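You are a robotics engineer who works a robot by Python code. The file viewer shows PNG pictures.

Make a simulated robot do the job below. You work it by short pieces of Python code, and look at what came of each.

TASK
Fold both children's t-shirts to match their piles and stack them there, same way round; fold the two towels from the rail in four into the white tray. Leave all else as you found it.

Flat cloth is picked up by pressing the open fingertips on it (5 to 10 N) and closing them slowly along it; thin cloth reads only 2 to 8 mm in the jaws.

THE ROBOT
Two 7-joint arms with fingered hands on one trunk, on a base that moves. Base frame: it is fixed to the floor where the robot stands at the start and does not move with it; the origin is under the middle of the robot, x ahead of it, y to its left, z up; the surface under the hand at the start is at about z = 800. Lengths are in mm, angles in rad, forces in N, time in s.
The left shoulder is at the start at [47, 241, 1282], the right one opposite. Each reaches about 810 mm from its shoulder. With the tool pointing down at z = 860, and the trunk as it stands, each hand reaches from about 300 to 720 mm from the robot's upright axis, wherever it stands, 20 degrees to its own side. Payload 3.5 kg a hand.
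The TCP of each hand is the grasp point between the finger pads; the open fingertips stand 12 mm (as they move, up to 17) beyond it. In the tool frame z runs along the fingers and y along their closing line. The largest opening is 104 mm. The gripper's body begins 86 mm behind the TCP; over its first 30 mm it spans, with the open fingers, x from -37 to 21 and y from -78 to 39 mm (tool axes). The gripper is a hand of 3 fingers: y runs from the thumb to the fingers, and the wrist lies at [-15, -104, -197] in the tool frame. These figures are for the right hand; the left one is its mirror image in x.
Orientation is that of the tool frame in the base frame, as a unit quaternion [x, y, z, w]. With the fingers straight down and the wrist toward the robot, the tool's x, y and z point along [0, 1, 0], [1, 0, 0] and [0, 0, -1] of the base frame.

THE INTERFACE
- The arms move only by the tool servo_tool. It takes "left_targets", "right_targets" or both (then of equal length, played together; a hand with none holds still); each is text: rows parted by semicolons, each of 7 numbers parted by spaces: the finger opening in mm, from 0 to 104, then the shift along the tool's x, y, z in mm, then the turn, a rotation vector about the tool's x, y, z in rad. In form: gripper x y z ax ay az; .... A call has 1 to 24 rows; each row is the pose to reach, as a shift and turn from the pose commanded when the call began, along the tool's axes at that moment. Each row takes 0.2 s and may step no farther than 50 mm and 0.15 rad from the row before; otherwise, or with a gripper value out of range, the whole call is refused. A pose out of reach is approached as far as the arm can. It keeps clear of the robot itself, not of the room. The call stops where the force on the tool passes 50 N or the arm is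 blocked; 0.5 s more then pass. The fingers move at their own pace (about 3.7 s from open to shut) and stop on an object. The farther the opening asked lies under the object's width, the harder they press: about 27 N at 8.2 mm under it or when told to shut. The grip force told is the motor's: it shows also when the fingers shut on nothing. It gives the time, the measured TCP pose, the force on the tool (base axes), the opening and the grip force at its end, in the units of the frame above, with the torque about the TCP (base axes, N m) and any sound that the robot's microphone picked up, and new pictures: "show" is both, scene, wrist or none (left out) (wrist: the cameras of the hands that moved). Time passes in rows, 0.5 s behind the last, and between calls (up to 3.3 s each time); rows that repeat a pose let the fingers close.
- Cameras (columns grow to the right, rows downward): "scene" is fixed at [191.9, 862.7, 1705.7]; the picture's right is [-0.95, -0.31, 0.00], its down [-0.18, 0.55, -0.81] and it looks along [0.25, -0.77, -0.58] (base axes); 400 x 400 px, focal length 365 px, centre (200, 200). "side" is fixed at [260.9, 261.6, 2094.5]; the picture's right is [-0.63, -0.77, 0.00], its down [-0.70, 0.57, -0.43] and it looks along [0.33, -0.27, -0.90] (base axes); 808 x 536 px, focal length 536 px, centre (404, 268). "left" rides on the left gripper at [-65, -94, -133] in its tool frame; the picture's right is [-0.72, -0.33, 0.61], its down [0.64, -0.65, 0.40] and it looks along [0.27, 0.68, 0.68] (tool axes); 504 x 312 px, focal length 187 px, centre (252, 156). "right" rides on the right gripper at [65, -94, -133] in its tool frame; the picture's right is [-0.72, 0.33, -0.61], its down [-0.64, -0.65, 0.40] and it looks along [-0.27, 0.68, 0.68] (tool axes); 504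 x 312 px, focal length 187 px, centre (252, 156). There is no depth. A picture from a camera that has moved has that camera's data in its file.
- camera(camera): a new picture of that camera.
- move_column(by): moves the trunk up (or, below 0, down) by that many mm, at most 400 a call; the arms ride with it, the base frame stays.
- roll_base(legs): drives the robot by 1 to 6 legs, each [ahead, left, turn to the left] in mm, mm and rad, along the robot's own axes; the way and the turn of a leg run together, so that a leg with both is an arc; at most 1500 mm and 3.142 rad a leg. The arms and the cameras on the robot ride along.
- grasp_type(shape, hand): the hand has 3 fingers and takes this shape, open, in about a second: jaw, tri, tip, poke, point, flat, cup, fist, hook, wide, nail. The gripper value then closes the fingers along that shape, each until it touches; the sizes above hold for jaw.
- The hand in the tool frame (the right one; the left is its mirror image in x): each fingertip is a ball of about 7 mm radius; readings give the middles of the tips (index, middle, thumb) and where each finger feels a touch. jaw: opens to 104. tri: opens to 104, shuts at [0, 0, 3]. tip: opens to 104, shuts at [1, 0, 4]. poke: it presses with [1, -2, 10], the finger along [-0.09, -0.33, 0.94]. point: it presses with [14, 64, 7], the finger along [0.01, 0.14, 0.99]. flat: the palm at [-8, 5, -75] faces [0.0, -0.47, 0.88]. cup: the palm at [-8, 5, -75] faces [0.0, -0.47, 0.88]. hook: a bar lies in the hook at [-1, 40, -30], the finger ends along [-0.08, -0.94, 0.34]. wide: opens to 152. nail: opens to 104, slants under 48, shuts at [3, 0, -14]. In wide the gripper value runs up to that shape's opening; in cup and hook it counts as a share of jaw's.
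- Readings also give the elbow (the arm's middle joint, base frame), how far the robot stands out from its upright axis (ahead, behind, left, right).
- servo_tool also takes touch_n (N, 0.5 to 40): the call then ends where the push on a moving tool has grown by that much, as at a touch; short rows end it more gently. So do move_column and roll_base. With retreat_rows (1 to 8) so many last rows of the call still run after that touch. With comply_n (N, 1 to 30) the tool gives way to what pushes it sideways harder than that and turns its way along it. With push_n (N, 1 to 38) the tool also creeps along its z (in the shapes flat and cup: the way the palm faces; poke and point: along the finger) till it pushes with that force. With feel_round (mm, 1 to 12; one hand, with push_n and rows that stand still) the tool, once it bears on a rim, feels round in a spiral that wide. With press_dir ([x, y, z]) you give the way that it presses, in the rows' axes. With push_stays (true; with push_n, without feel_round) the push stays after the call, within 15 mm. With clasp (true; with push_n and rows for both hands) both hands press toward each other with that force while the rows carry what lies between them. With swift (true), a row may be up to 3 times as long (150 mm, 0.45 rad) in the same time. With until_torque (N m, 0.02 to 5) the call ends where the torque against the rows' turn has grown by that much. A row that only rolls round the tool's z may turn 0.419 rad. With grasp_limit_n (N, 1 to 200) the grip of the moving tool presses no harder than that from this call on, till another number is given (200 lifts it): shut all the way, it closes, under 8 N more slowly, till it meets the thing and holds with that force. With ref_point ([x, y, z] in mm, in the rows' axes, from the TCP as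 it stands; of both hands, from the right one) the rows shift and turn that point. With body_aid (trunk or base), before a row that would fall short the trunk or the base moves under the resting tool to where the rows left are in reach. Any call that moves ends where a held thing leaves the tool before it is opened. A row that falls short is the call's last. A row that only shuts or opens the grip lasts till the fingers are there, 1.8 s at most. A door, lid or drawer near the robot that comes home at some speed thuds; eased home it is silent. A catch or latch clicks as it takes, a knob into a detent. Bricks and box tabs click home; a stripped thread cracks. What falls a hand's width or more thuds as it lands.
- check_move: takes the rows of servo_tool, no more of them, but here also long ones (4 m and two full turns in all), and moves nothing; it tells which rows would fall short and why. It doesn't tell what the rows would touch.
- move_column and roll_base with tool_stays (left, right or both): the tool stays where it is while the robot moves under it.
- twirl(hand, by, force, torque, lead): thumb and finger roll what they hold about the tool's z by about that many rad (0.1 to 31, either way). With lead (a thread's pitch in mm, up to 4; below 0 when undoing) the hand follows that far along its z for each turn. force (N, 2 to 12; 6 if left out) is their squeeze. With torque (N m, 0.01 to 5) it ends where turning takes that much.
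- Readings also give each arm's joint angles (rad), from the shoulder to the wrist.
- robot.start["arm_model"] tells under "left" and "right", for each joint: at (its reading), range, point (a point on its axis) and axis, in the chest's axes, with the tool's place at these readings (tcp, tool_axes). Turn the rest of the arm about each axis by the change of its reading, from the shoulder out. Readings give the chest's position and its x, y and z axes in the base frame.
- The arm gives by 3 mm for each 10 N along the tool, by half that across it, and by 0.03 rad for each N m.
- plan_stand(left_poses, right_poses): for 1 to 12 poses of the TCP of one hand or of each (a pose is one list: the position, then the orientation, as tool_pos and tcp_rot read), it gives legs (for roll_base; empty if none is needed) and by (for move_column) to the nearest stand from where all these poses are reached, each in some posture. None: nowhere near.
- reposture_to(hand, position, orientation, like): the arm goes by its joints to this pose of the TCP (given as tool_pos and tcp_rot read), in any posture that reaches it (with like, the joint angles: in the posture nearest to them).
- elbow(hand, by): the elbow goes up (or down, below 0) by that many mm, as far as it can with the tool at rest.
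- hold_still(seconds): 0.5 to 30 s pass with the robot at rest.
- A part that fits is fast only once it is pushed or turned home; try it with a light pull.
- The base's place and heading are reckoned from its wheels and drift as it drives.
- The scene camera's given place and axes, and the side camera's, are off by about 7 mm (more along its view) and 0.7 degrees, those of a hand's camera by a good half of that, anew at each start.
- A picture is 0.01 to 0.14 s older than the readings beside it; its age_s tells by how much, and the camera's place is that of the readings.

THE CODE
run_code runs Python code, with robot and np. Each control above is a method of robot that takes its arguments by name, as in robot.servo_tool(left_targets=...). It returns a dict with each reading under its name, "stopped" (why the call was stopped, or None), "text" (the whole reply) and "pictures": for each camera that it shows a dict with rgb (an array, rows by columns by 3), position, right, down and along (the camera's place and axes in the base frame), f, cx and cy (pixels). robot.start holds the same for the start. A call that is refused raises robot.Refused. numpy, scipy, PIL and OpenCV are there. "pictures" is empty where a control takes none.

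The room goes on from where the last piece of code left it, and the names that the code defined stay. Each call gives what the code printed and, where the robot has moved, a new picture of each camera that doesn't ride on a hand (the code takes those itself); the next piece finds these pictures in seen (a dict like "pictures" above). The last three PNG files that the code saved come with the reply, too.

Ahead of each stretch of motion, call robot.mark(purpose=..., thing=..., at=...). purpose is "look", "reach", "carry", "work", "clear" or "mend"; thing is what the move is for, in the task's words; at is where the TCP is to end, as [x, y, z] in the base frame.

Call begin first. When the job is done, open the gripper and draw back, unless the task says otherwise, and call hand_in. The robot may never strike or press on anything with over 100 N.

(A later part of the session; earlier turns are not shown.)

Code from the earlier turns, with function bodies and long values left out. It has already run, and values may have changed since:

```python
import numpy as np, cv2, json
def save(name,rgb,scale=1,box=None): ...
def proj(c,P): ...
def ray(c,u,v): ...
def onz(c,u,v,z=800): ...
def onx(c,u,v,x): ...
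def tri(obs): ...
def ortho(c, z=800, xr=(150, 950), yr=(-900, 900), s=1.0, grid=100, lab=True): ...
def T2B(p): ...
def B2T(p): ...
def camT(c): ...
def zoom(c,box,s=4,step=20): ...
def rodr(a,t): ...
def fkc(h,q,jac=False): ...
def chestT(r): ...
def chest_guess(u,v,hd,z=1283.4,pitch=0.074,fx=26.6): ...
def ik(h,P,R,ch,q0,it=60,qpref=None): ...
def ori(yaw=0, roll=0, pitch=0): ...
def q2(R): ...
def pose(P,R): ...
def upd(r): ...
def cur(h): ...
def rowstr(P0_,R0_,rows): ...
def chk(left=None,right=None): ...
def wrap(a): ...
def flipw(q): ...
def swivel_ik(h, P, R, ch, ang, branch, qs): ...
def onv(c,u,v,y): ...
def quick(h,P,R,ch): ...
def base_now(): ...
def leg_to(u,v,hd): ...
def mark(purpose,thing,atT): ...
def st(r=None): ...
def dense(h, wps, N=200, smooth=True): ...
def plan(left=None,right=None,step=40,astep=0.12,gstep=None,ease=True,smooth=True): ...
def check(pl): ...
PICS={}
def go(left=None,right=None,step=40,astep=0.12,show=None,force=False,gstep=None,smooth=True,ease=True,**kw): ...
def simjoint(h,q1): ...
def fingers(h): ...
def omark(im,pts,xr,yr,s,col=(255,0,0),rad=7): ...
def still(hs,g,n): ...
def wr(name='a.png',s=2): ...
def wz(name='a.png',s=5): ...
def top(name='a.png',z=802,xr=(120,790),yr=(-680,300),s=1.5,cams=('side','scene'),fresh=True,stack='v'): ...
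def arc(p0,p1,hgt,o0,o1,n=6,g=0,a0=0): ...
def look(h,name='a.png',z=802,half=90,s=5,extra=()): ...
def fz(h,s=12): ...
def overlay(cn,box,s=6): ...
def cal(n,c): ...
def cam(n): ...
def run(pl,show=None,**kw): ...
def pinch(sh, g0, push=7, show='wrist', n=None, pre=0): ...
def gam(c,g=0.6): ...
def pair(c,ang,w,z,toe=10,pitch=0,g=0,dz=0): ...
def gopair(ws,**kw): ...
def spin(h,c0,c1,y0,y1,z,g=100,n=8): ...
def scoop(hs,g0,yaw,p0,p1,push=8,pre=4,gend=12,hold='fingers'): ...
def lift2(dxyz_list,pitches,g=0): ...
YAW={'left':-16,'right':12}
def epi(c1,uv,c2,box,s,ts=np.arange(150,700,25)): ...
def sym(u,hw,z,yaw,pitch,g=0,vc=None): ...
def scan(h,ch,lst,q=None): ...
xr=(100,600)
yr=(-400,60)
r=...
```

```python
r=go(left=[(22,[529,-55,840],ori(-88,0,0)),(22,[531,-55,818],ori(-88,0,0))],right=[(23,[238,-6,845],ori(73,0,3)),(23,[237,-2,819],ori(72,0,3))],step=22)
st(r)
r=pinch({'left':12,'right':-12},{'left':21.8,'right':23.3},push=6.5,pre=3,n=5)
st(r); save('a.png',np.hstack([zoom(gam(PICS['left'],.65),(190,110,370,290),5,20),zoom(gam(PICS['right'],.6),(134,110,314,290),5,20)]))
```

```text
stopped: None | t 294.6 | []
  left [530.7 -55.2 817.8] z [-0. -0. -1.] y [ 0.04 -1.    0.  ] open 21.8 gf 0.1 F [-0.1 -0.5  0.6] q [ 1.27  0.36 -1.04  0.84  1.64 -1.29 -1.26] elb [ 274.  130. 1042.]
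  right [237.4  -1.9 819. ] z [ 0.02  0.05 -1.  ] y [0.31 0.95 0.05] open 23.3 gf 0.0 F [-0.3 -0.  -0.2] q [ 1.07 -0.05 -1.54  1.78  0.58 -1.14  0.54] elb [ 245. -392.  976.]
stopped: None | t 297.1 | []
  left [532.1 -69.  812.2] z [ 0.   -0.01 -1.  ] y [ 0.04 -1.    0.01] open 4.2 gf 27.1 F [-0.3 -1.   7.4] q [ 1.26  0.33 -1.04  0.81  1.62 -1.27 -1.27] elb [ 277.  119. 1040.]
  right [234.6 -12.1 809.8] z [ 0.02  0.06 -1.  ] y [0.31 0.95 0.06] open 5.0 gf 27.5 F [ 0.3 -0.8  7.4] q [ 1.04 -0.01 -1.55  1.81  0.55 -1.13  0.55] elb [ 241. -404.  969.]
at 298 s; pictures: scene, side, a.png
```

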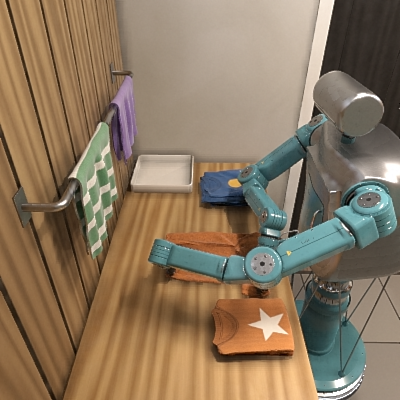

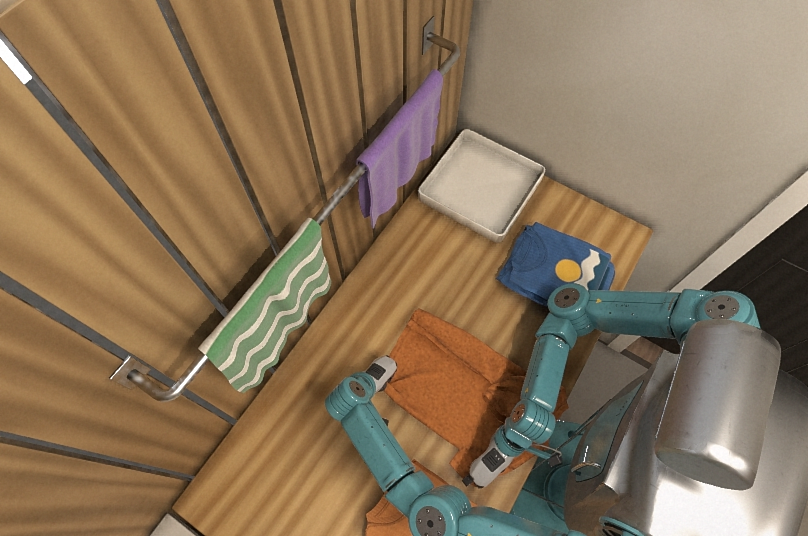

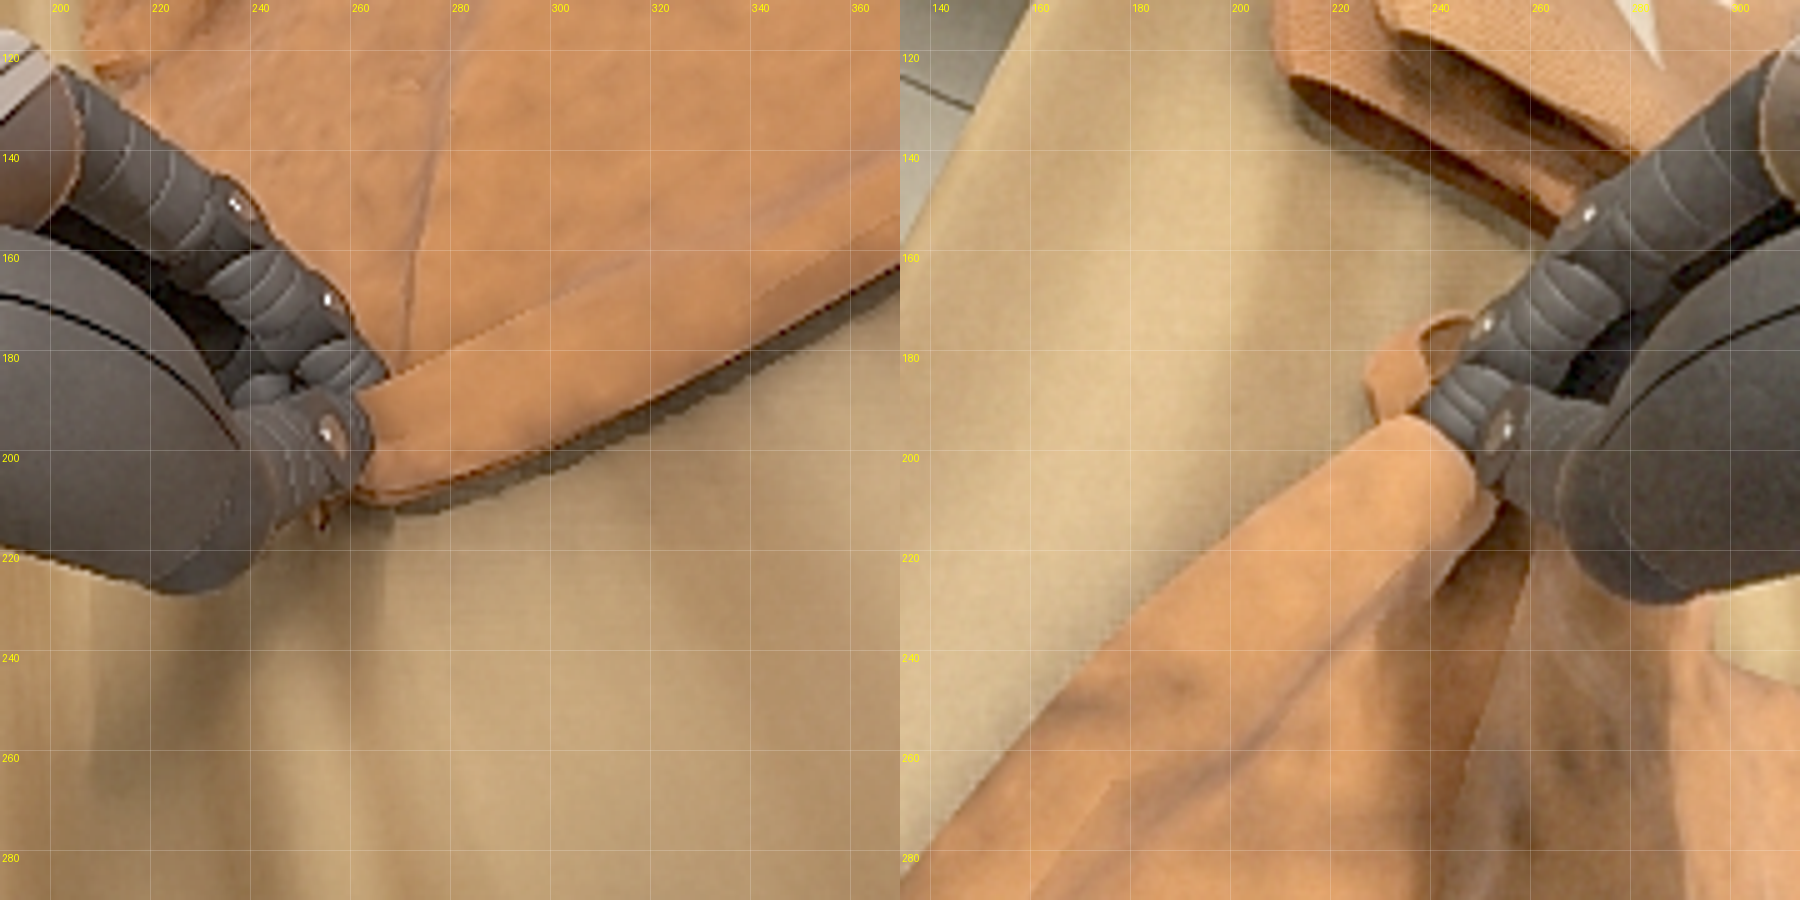

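```python
mark('work','orange t-shirt',[534,-165,822])
r=go(left=[(0,[532,-77,843],ori(-88,0,0)),(0,[533,-106,862],ori(-88,0,0)),(0,[533,-142,852],ori(-88,0,0)),(0,[534,-162,827],ori(-88,0,0))],
     right=[(0,[234,-36,866],ori(76,0,2)),(0,[233,-105,902],ori(86,0,0)),(0,[232,-180,884],ori(96,0,0)),(0,[232,-218,842],ori(102,0,0))],step=22,show='wrist')
st(r); save('a.png',np.vstack([gam(PICS['left'],.7)['rgb'],gam(PICS['right'],.6)['rgb']]),2.2)
xr=(100,600);yr=(-340,-40)
save('b.png',np.hstack([ortho(gam(c,.7),z=808,xr=xr,yr=yr,s=2,grid=50) for c in (cam('side'),PICS['left'],PICS['right'])]))
```

```text
!! left off by 5.0
stopped: None | t 302.2 | []
  left [ 533.1 -160.4  822.3] z [ 0.  0. -1.] y [ 0.04 -1.   -0.  ] open 1.8 gf 27.1 F [-0.2 -0.   0.5] q [ 1.31  0.12 -1.06  0.72  1.54 -1.22 -1.15] elb [ 290.   57. 1048.]
  right [ 232.1 -218.4  839.9] z [-0. -0. -1.] y [-0.21  0.98 -0.  ] open 1.3 gf 27.7 F [-0.6  0.2 -0.4] q [ 1.16  0.64 -1.42  2.21  1.27 -1.06 -0.31] elb [ 227. -593. 1022.]
at 302 s; pictures: scene, side, a.png, b.png
```

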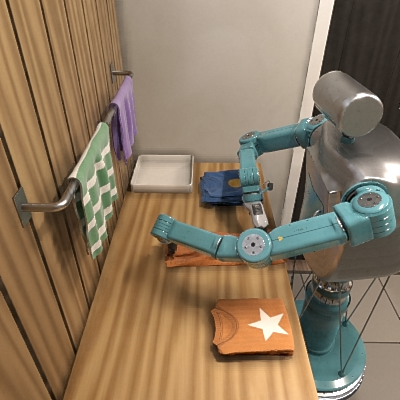

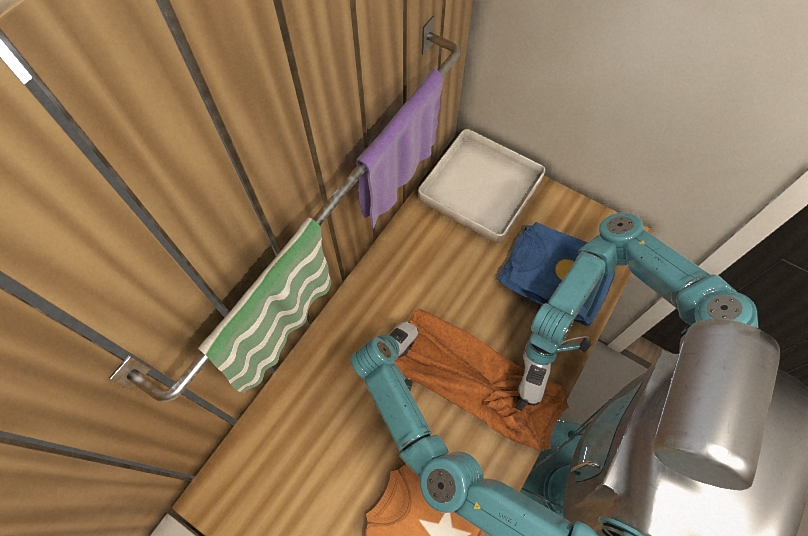

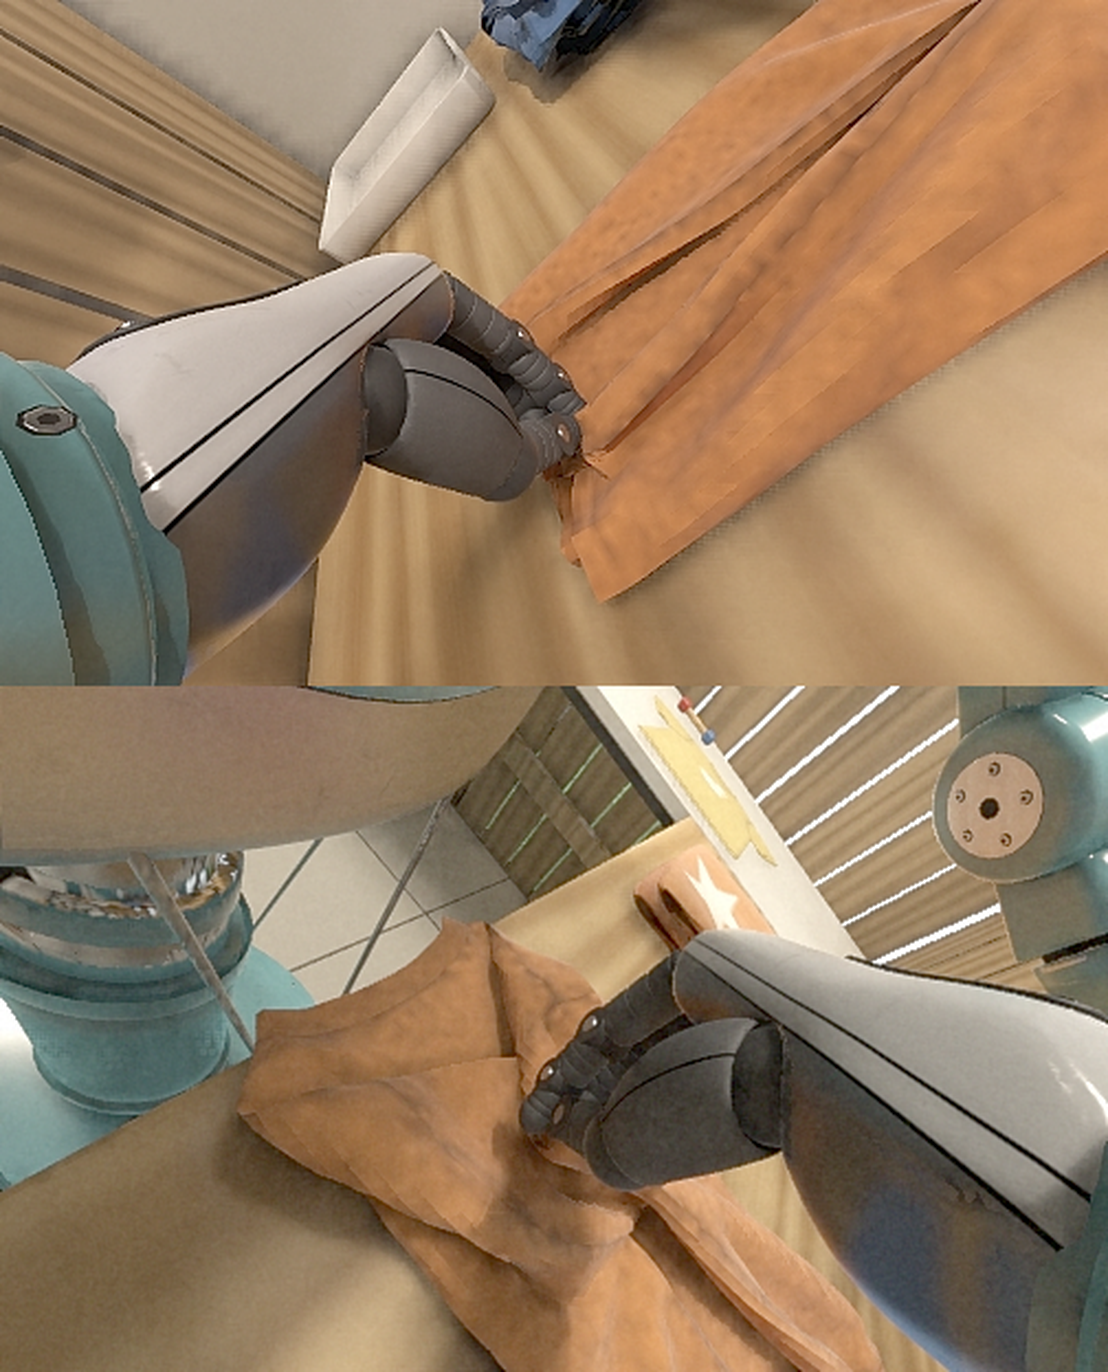

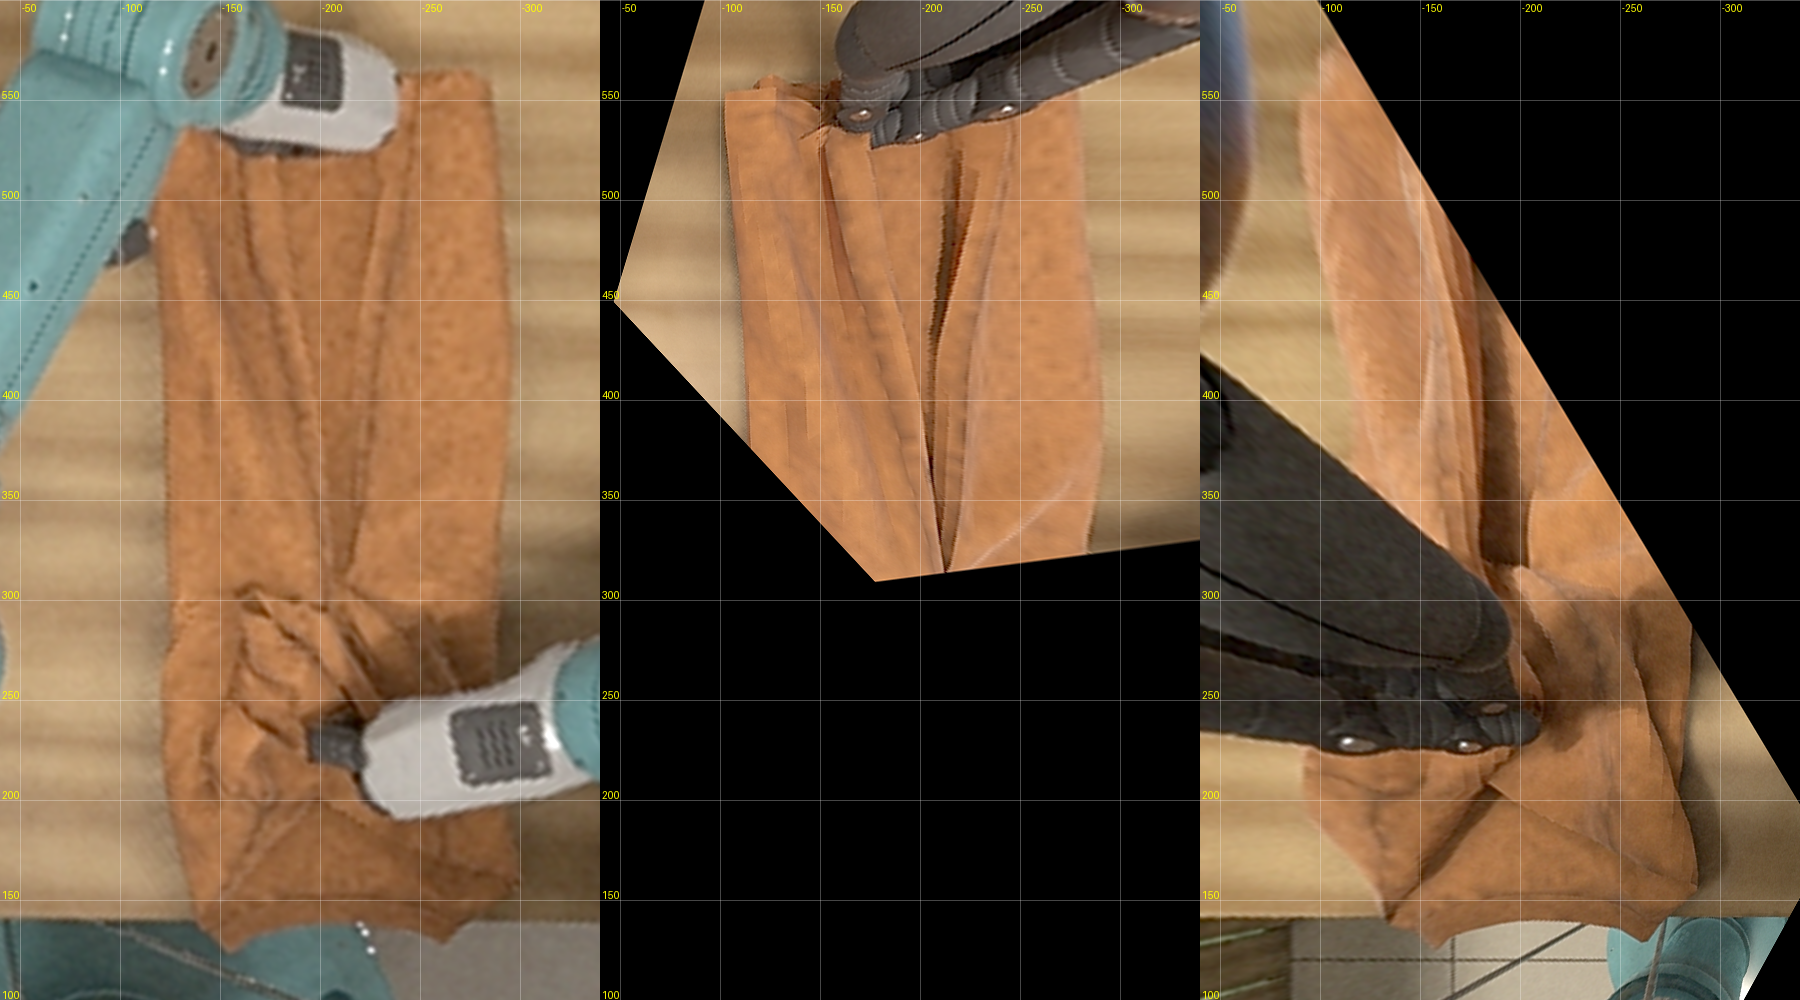

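```python
r=go(left=[(0,[534,-173,822],ori(-88,0,0))],right=[(0,[226,-224,834],ori(104,0,0))],step=14)
mark('clear','orange t-shirt',[520,-150,885])
r=go(left=[(10,[534,-174,824],ori(-88,0,0)),(20,[533,-179,838],ori(-88,0,0)),(24,[515,-160,895],ori(-75,0,0))],
     right=[(10,[227,-227,836],ori(104,0,0)),(20,[229,-243,846],ori(104,0,0)),(24,[270,-290,905],ori(90,0,0))],step=25,gstep=5.5,show='wrist')
st(r)
xr=(100,600);yr=(-340,-40)
save('b.png',np.hstack([ortho(gam(c,.7),z=810,xr=xr,yr=yr,s=2,grid=50) for c in (cam('side'),PICS['left'],PICS['right'])]))
save('a.png',np.vstack([gam(PICS['left'],.7)['rgb'],gam(PICS['right'],.6)['rgb']]),2.2)
```

```text
stopped: None | t 305.4 | []
  left [ 515.5 -160.   894.6] z [-0.01  0.   -1.  ] y [ 0.26 -0.97 -0.  ] open 22.8 gf 0.1 F [-0.2 -0.4  0. ] q [ 1.34  0.32 -1.1   1.21  1.45 -1.19 -0.59] elb [ 286.  116. 1060.]
  right [ 270.1 -290.   906. ] z [ 0.  0. -1.] y [-0.01  1.    0.  ] open 25.0 gf 0.1 F [-0.4  0.3 -0.7] q [ 1.25  0.92 -1.26  2.32  1.47 -1.08 -0.27] elb [ 194. -658. 1073.]
at 305 s; pictures: scene, side, b.png, a.png
```

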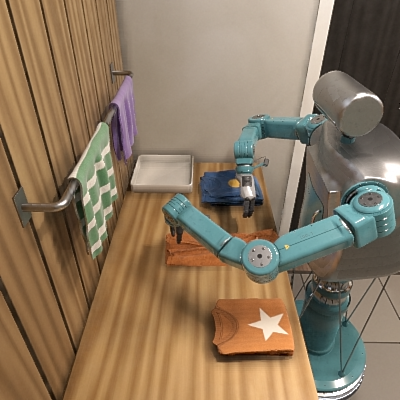

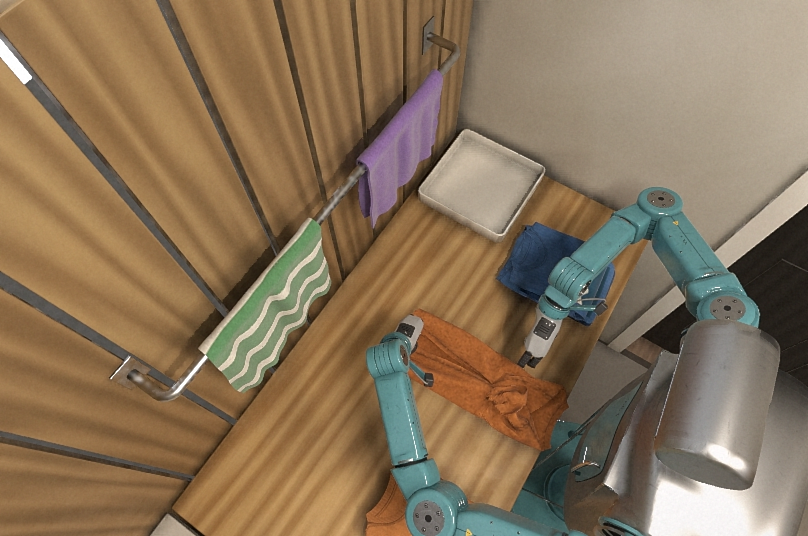

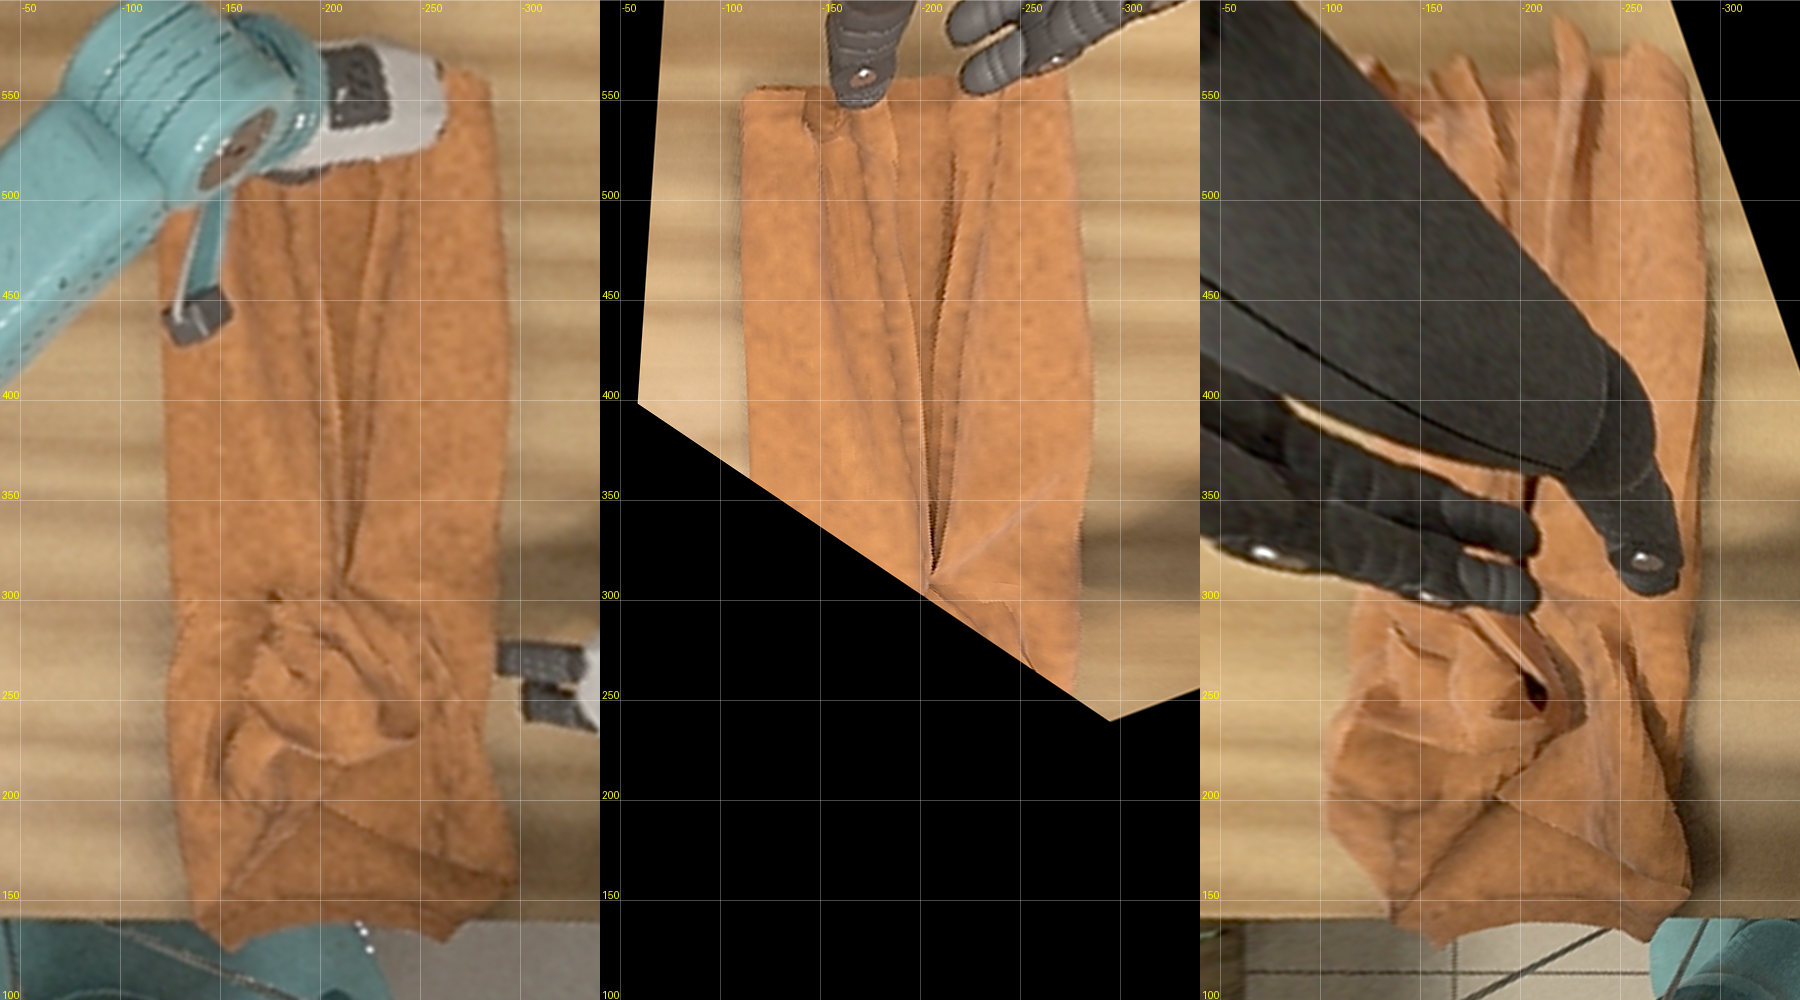

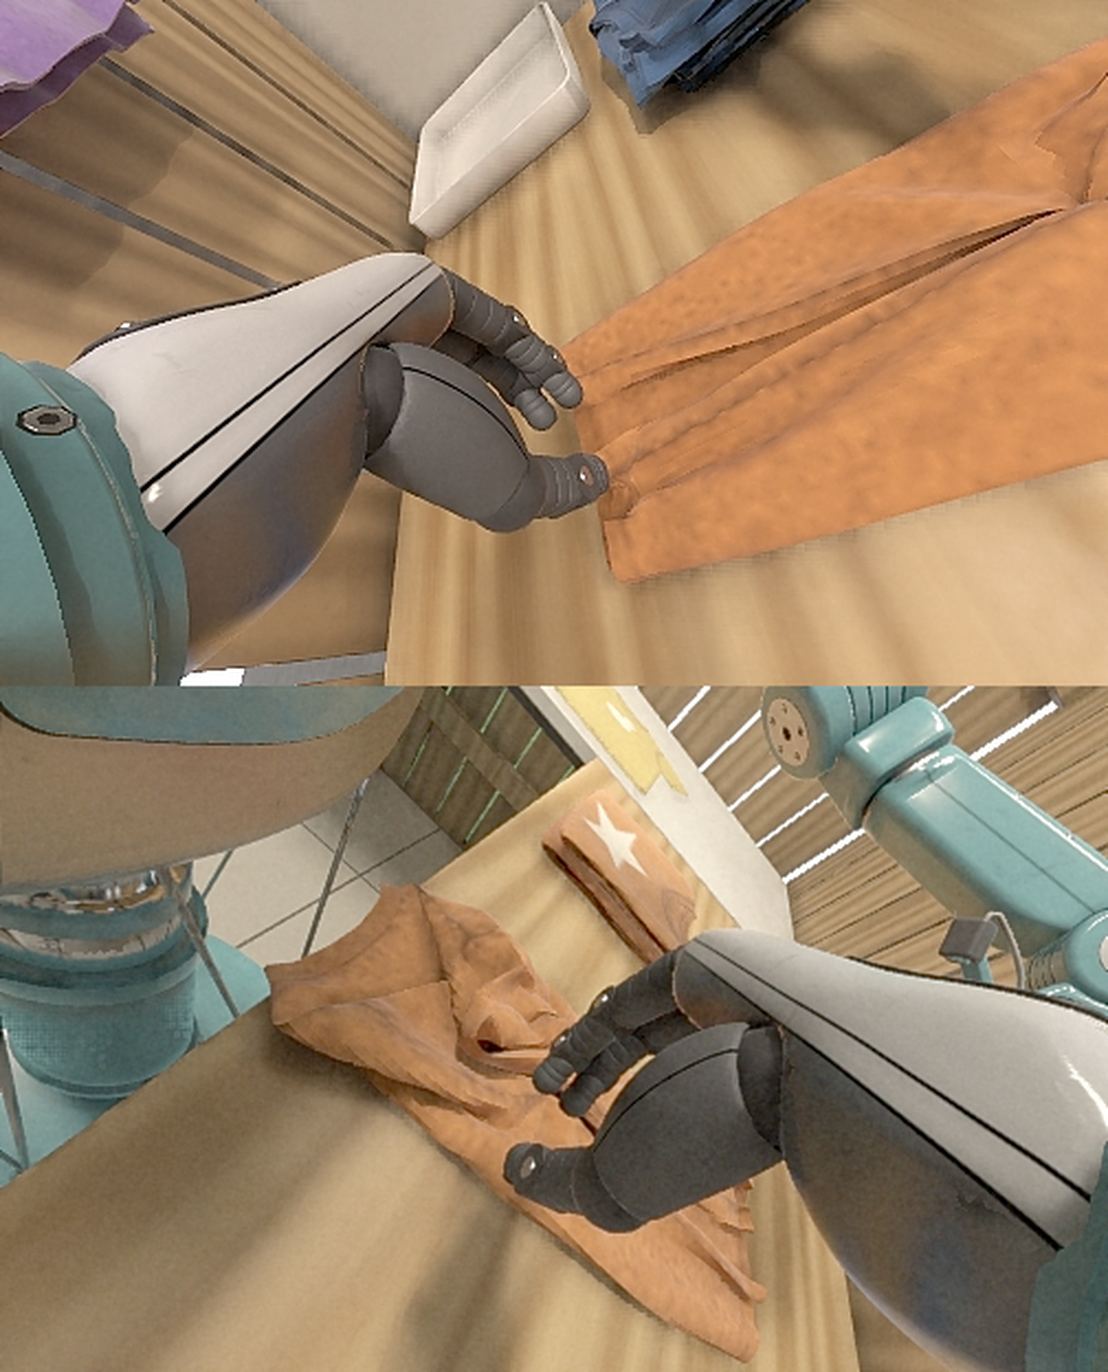

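```python
print(YAW)
mark('reach','orange t-shirt',[532,-118,818])
r=go(left=[(26,[520,-120,890],ori(-42,0,0)),(28,[528,-112,850],ori(-20,0,0))],
     right=[(26,[420,-300,915],ori(55,0,0)),(28,[534,-278,850],ori(22,0,0))],step=38,show='wrist')
st(r)
save('a.png',np.hstack([look('left',z=810,half=70,s=6),look('right',z=810,half=70,s=6)]))
save('b.png',np.vstack([gam(PICS['left'],.7)['rgb'],gam(PICS['right'],.7)['rgb']]),2.2)
```

```text
{'left': -16, 'right': 12}
stopped: None | t 308.1 | []
  left [ 527.3 -112.6  850.3] z [ 0.   -0.01 -1.  ] y [ 0.94 -0.34  0.01] open 26.8 gf 0.1 F [-0.3 -0.2  0.5] q [ 1.2   0.45 -1.16  1.56  0.69 -1.17  0.68] elb [ 257.  154. 1025.]
  right [ 534.1 -279.2  850.2] z [ 0.  0. -1.] y [0.93 0.37 0.  ] open 28.4 gf 0.1 F [-0.7  0.3 -0.6] q [ 1.28  0.47 -1.28  1.52  0.78 -1.09  0.68] elb [ 265. -548. 1046.]
at 308 s; pictures: scene, side, a.png, b.png
```

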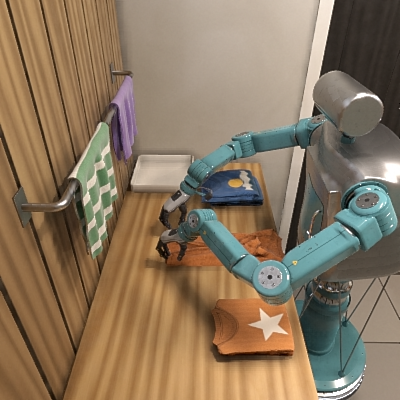

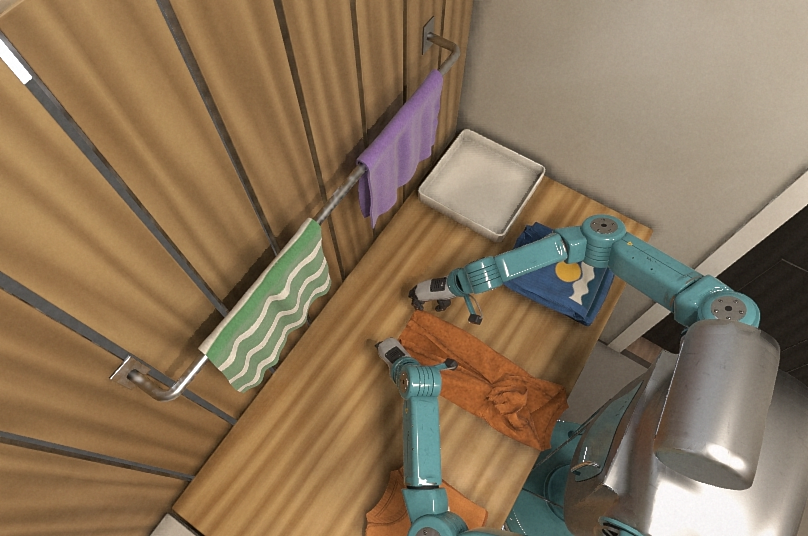

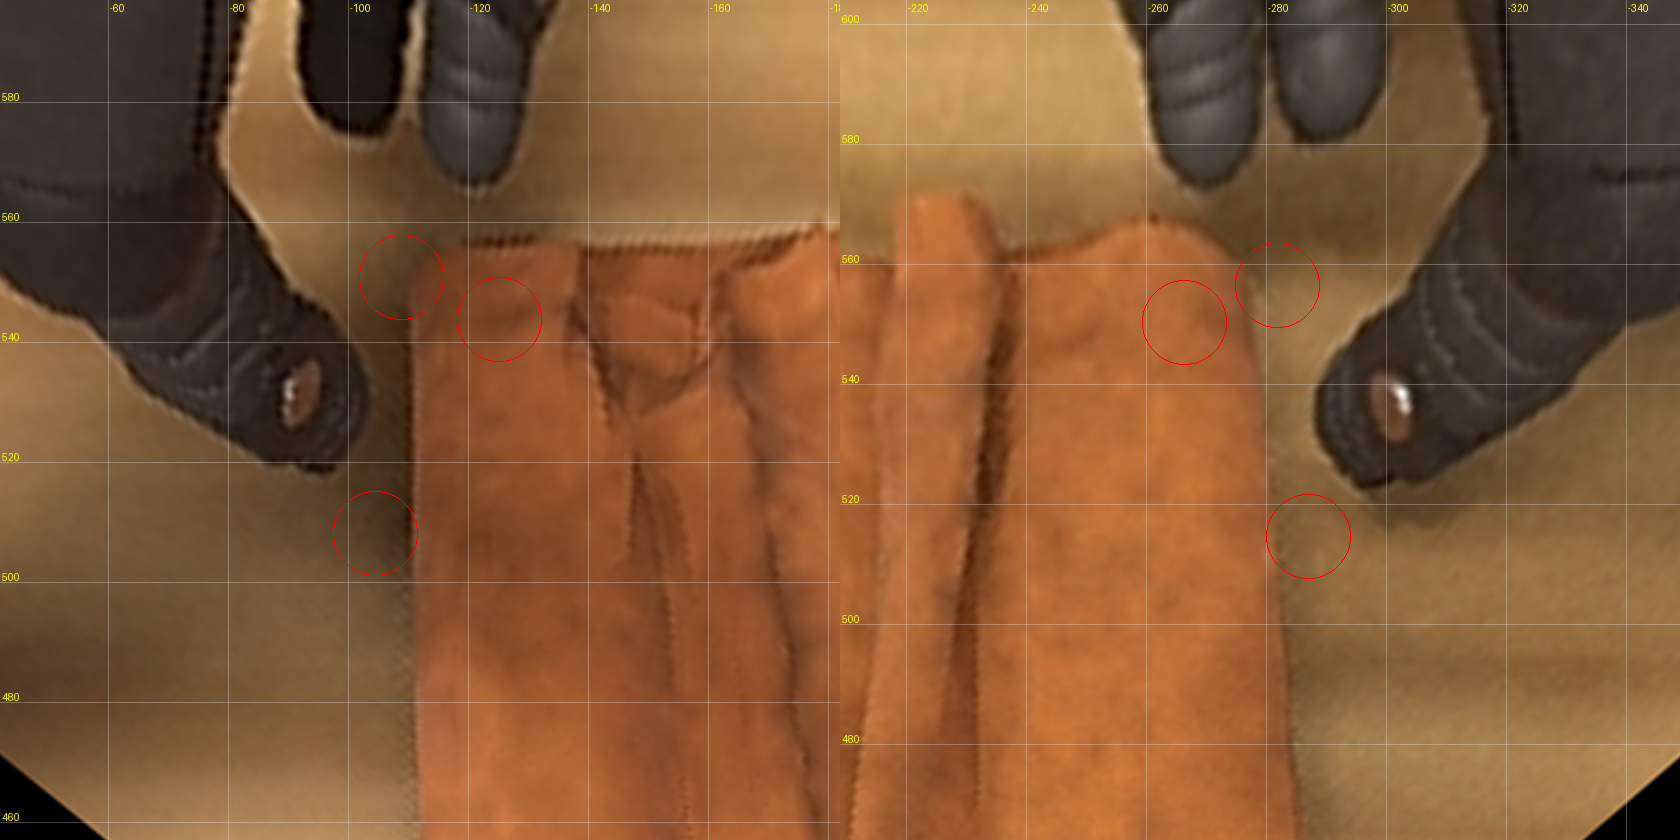

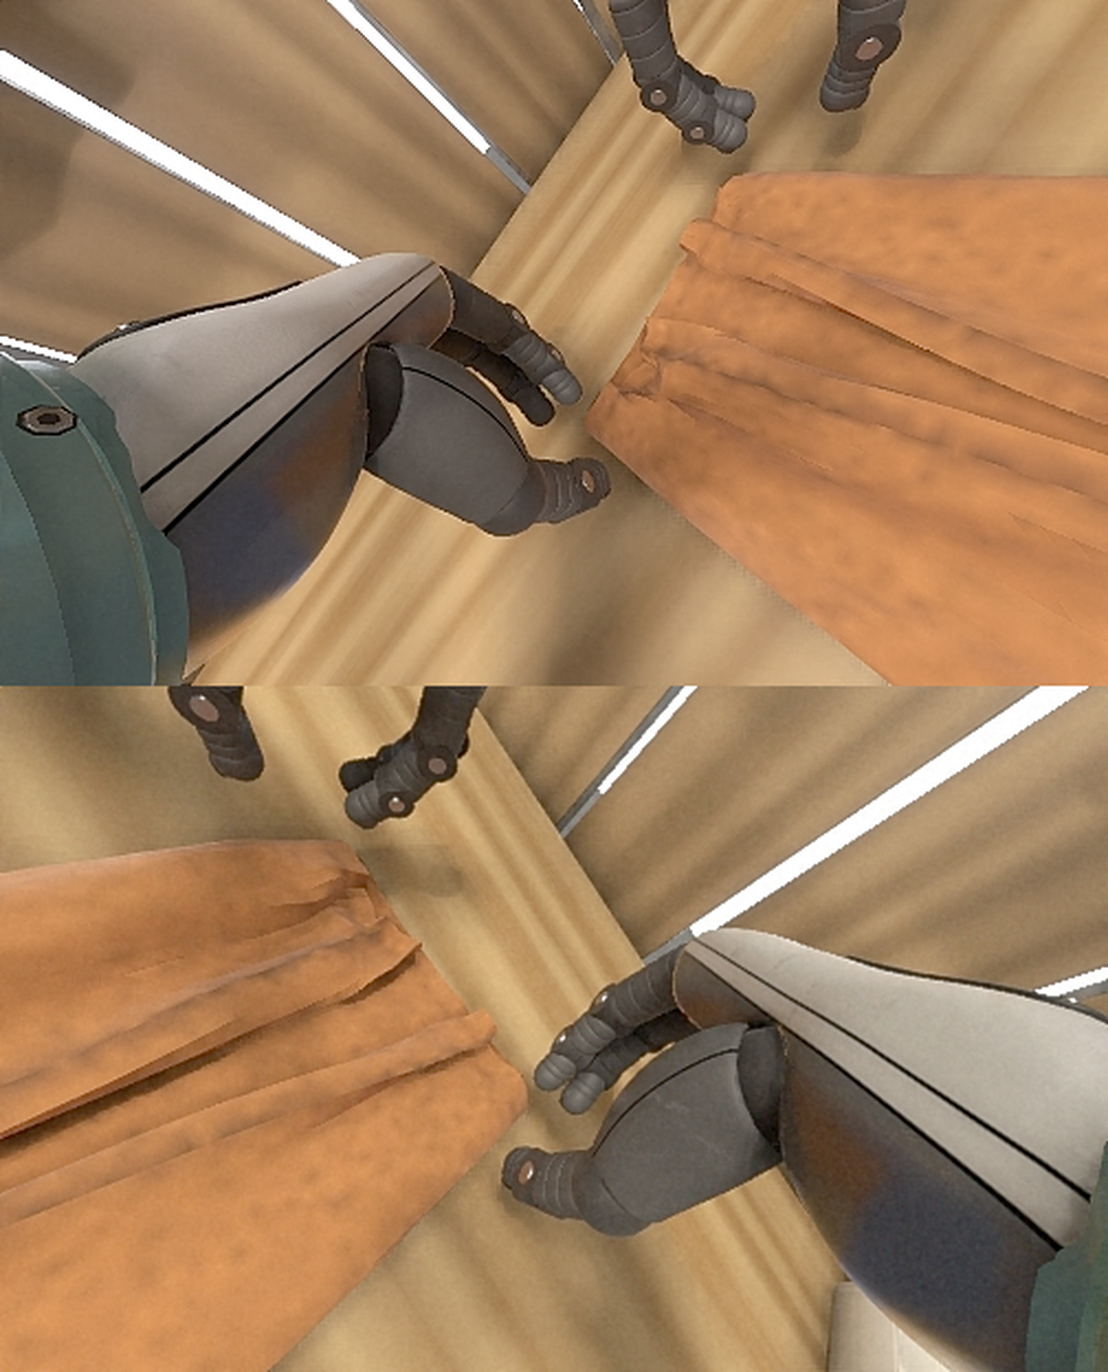

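```python
YAW={'left':-12,'right':13}
r=go(left=[(28,[529,-122,838],ori(-14,0,0)),(28,[529,-124,821],ori(-12,0,0))],right=[(28,[535,-268,838],ori(15,0,0)),(28,[535,-265,821],ori(13,0,0))],step=16)
r=pinch({'left':-14,'right':-14},28,push=8,pre=4)
st(r); save('a.png',np.hstack([zoom(gam(PICS['left'],.7),(190,90,390,290),4.5,20),zoom(gam(PICS['right'],.7),(114,90,314,290),4.5,20)]))
```

```text
stopped: None | t 312.1 | []
  left [ 515.7 -123.7  811.8] z [ 0. -0. -1.] y [ 0.98 -0.21  0.  ] open 3.4 gf 27.3 F [ 0.8 -1.1  5.9] q [ 1.11  0.4  -1.19  1.55  0.52 -1.2   0.87] elb [ 249.  138. 1001.]
  right [ 523.2 -268.9  813.7] z [ 0.01 -0.   -1.  ] y [0.97 0.23 0.01] open 7.9 gf 27.1 F [ 1.3 -1.5  9.8] q [ 1.2   0.42 -1.29  1.52  0.58 -1.14  0.91] elb [ 258. -532. 1020.]
at 313 s; pictures: scene, side, a.png
```

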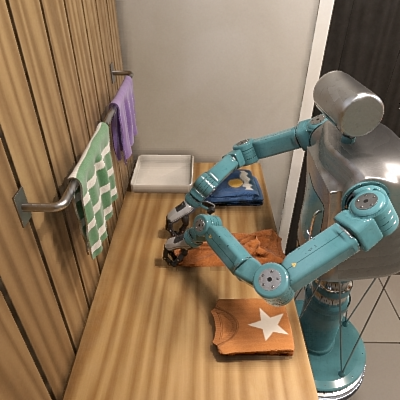

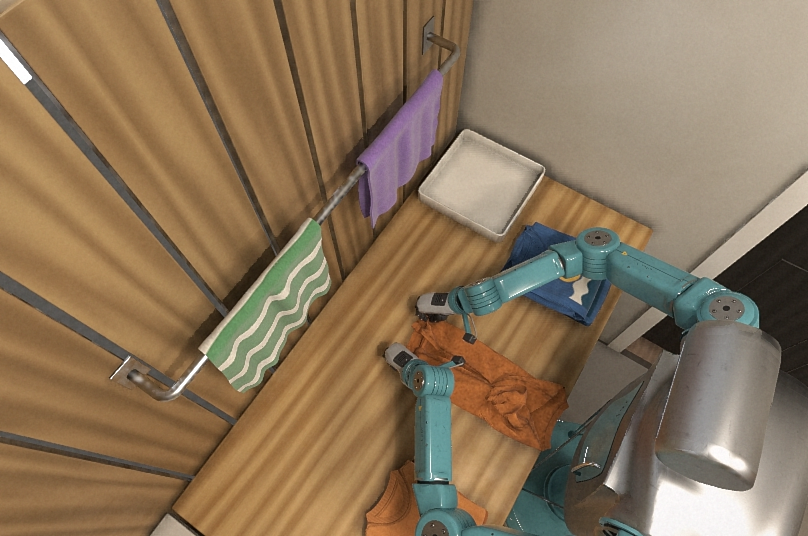

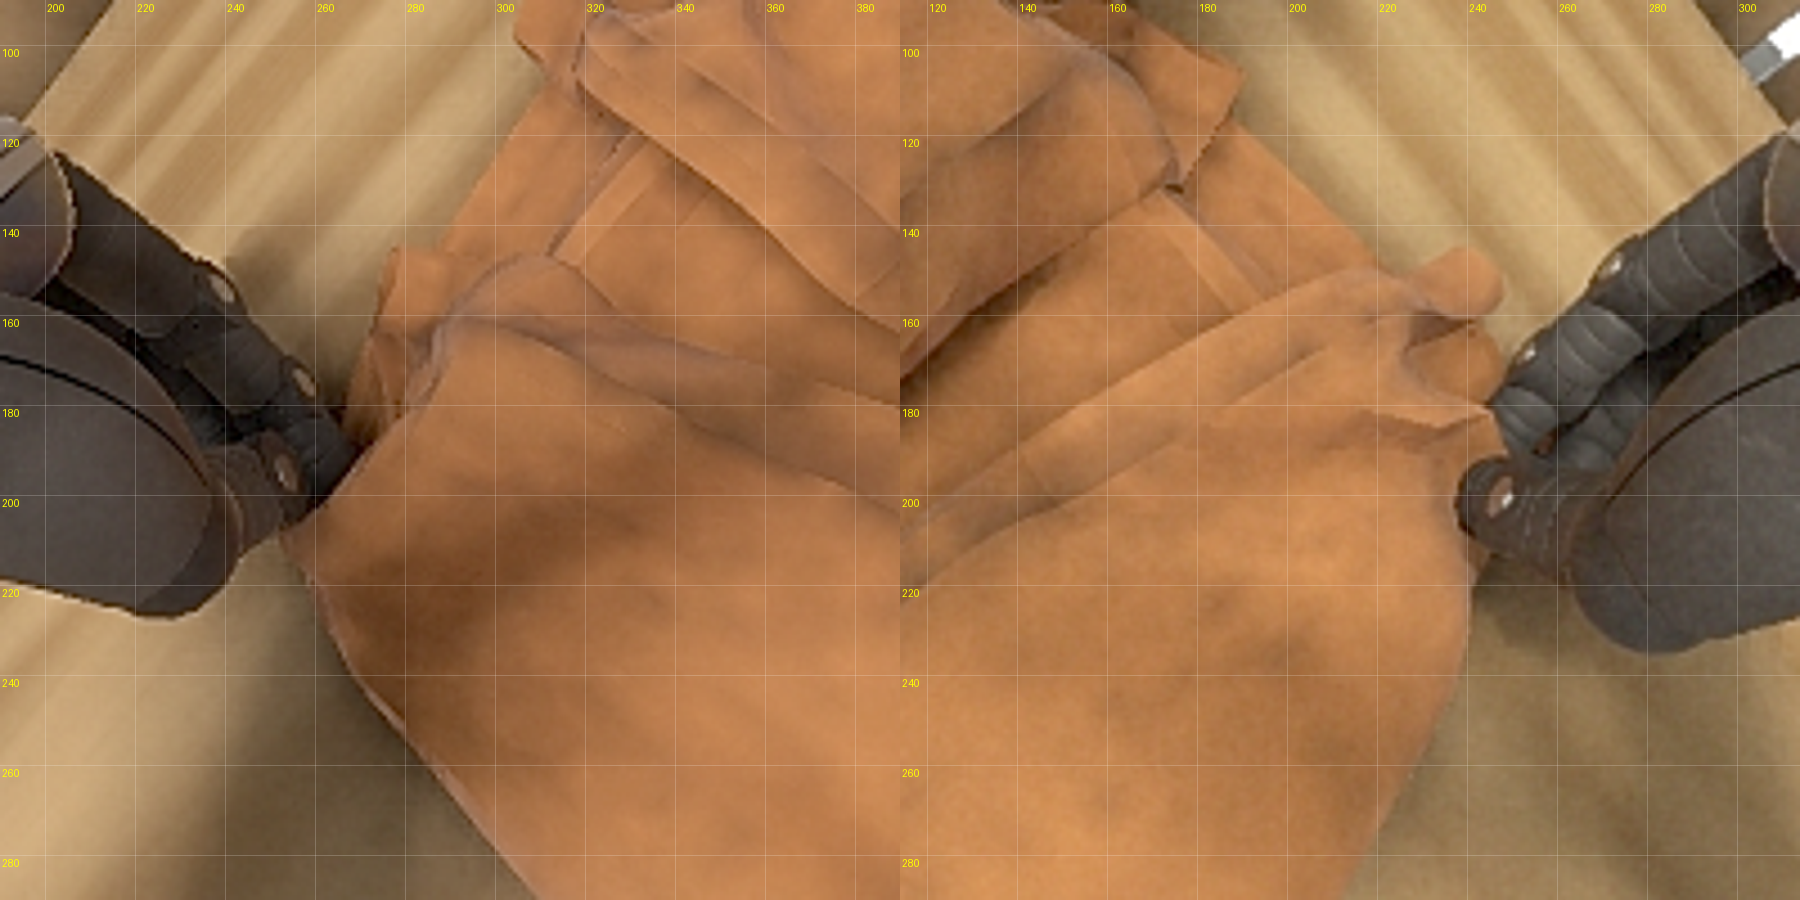

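```python
mark('work','orange t-shirt',[190,-133,840])
def hp(u,z,f,pitch,yaw=None,g=0,du=7):
    yl,yr=(YAW['left'],YAW['right']) if yaw is None else (-yaw,yaw)
    return (g,[u,-123-9*f,z],ori(yl,0,pitch)),(g,[u+du*(1-f),-270-9*f,z],ori(yr,0,pitch))
r=gopair([hp(503,862,.05,0),hp(462,925,.2,3),hp(410,958,.35,5)],step=24,show='wrist')
st(r); save('a.png',np.vstack([gam(PICS['left'],.7)['rgb'],gam(PICS['right'],.7)['rgb']]),2.2)
save('b.png',zoom(gam(cam('scene'),.7),(150,170,310,290),6,20))
```

```text
STOPPED stopped in row 4 (left hand): the held thing left the tool; the commanded pose is now the measured one
!! left off by 129.0
!! right off by 130.6
stopped: stopped in row 4 (left hand): the held thing left the tool; the commanded pose is now the measured one | t 313.8 | []
  left [ 499.8 -120.8  865.6] z [ 0.  0. -1.] y [ 0.98 -0.2   0.  ] open 0.0 gf 2.7 F [ 0.  -0.5  0.1] q [ 1.16  0.44 -1.14  1.71  0.56 -1.38  0.9 ] elb [ 255.  150. 1016.]
  right [ 504.7 -270.   863.5] z [-0. -0. -1.] y [ 0.98  0.22 -0.  ] open 2.4 gf 26.8 F [-0.1  0.3 -1.1] q [ 1.25  0.46 -1.25  1.68  0.64 -1.3   0.93] elb [ 261. -545. 1037.]
at 314 s; pictures: scene, side, a.png, b.png
```

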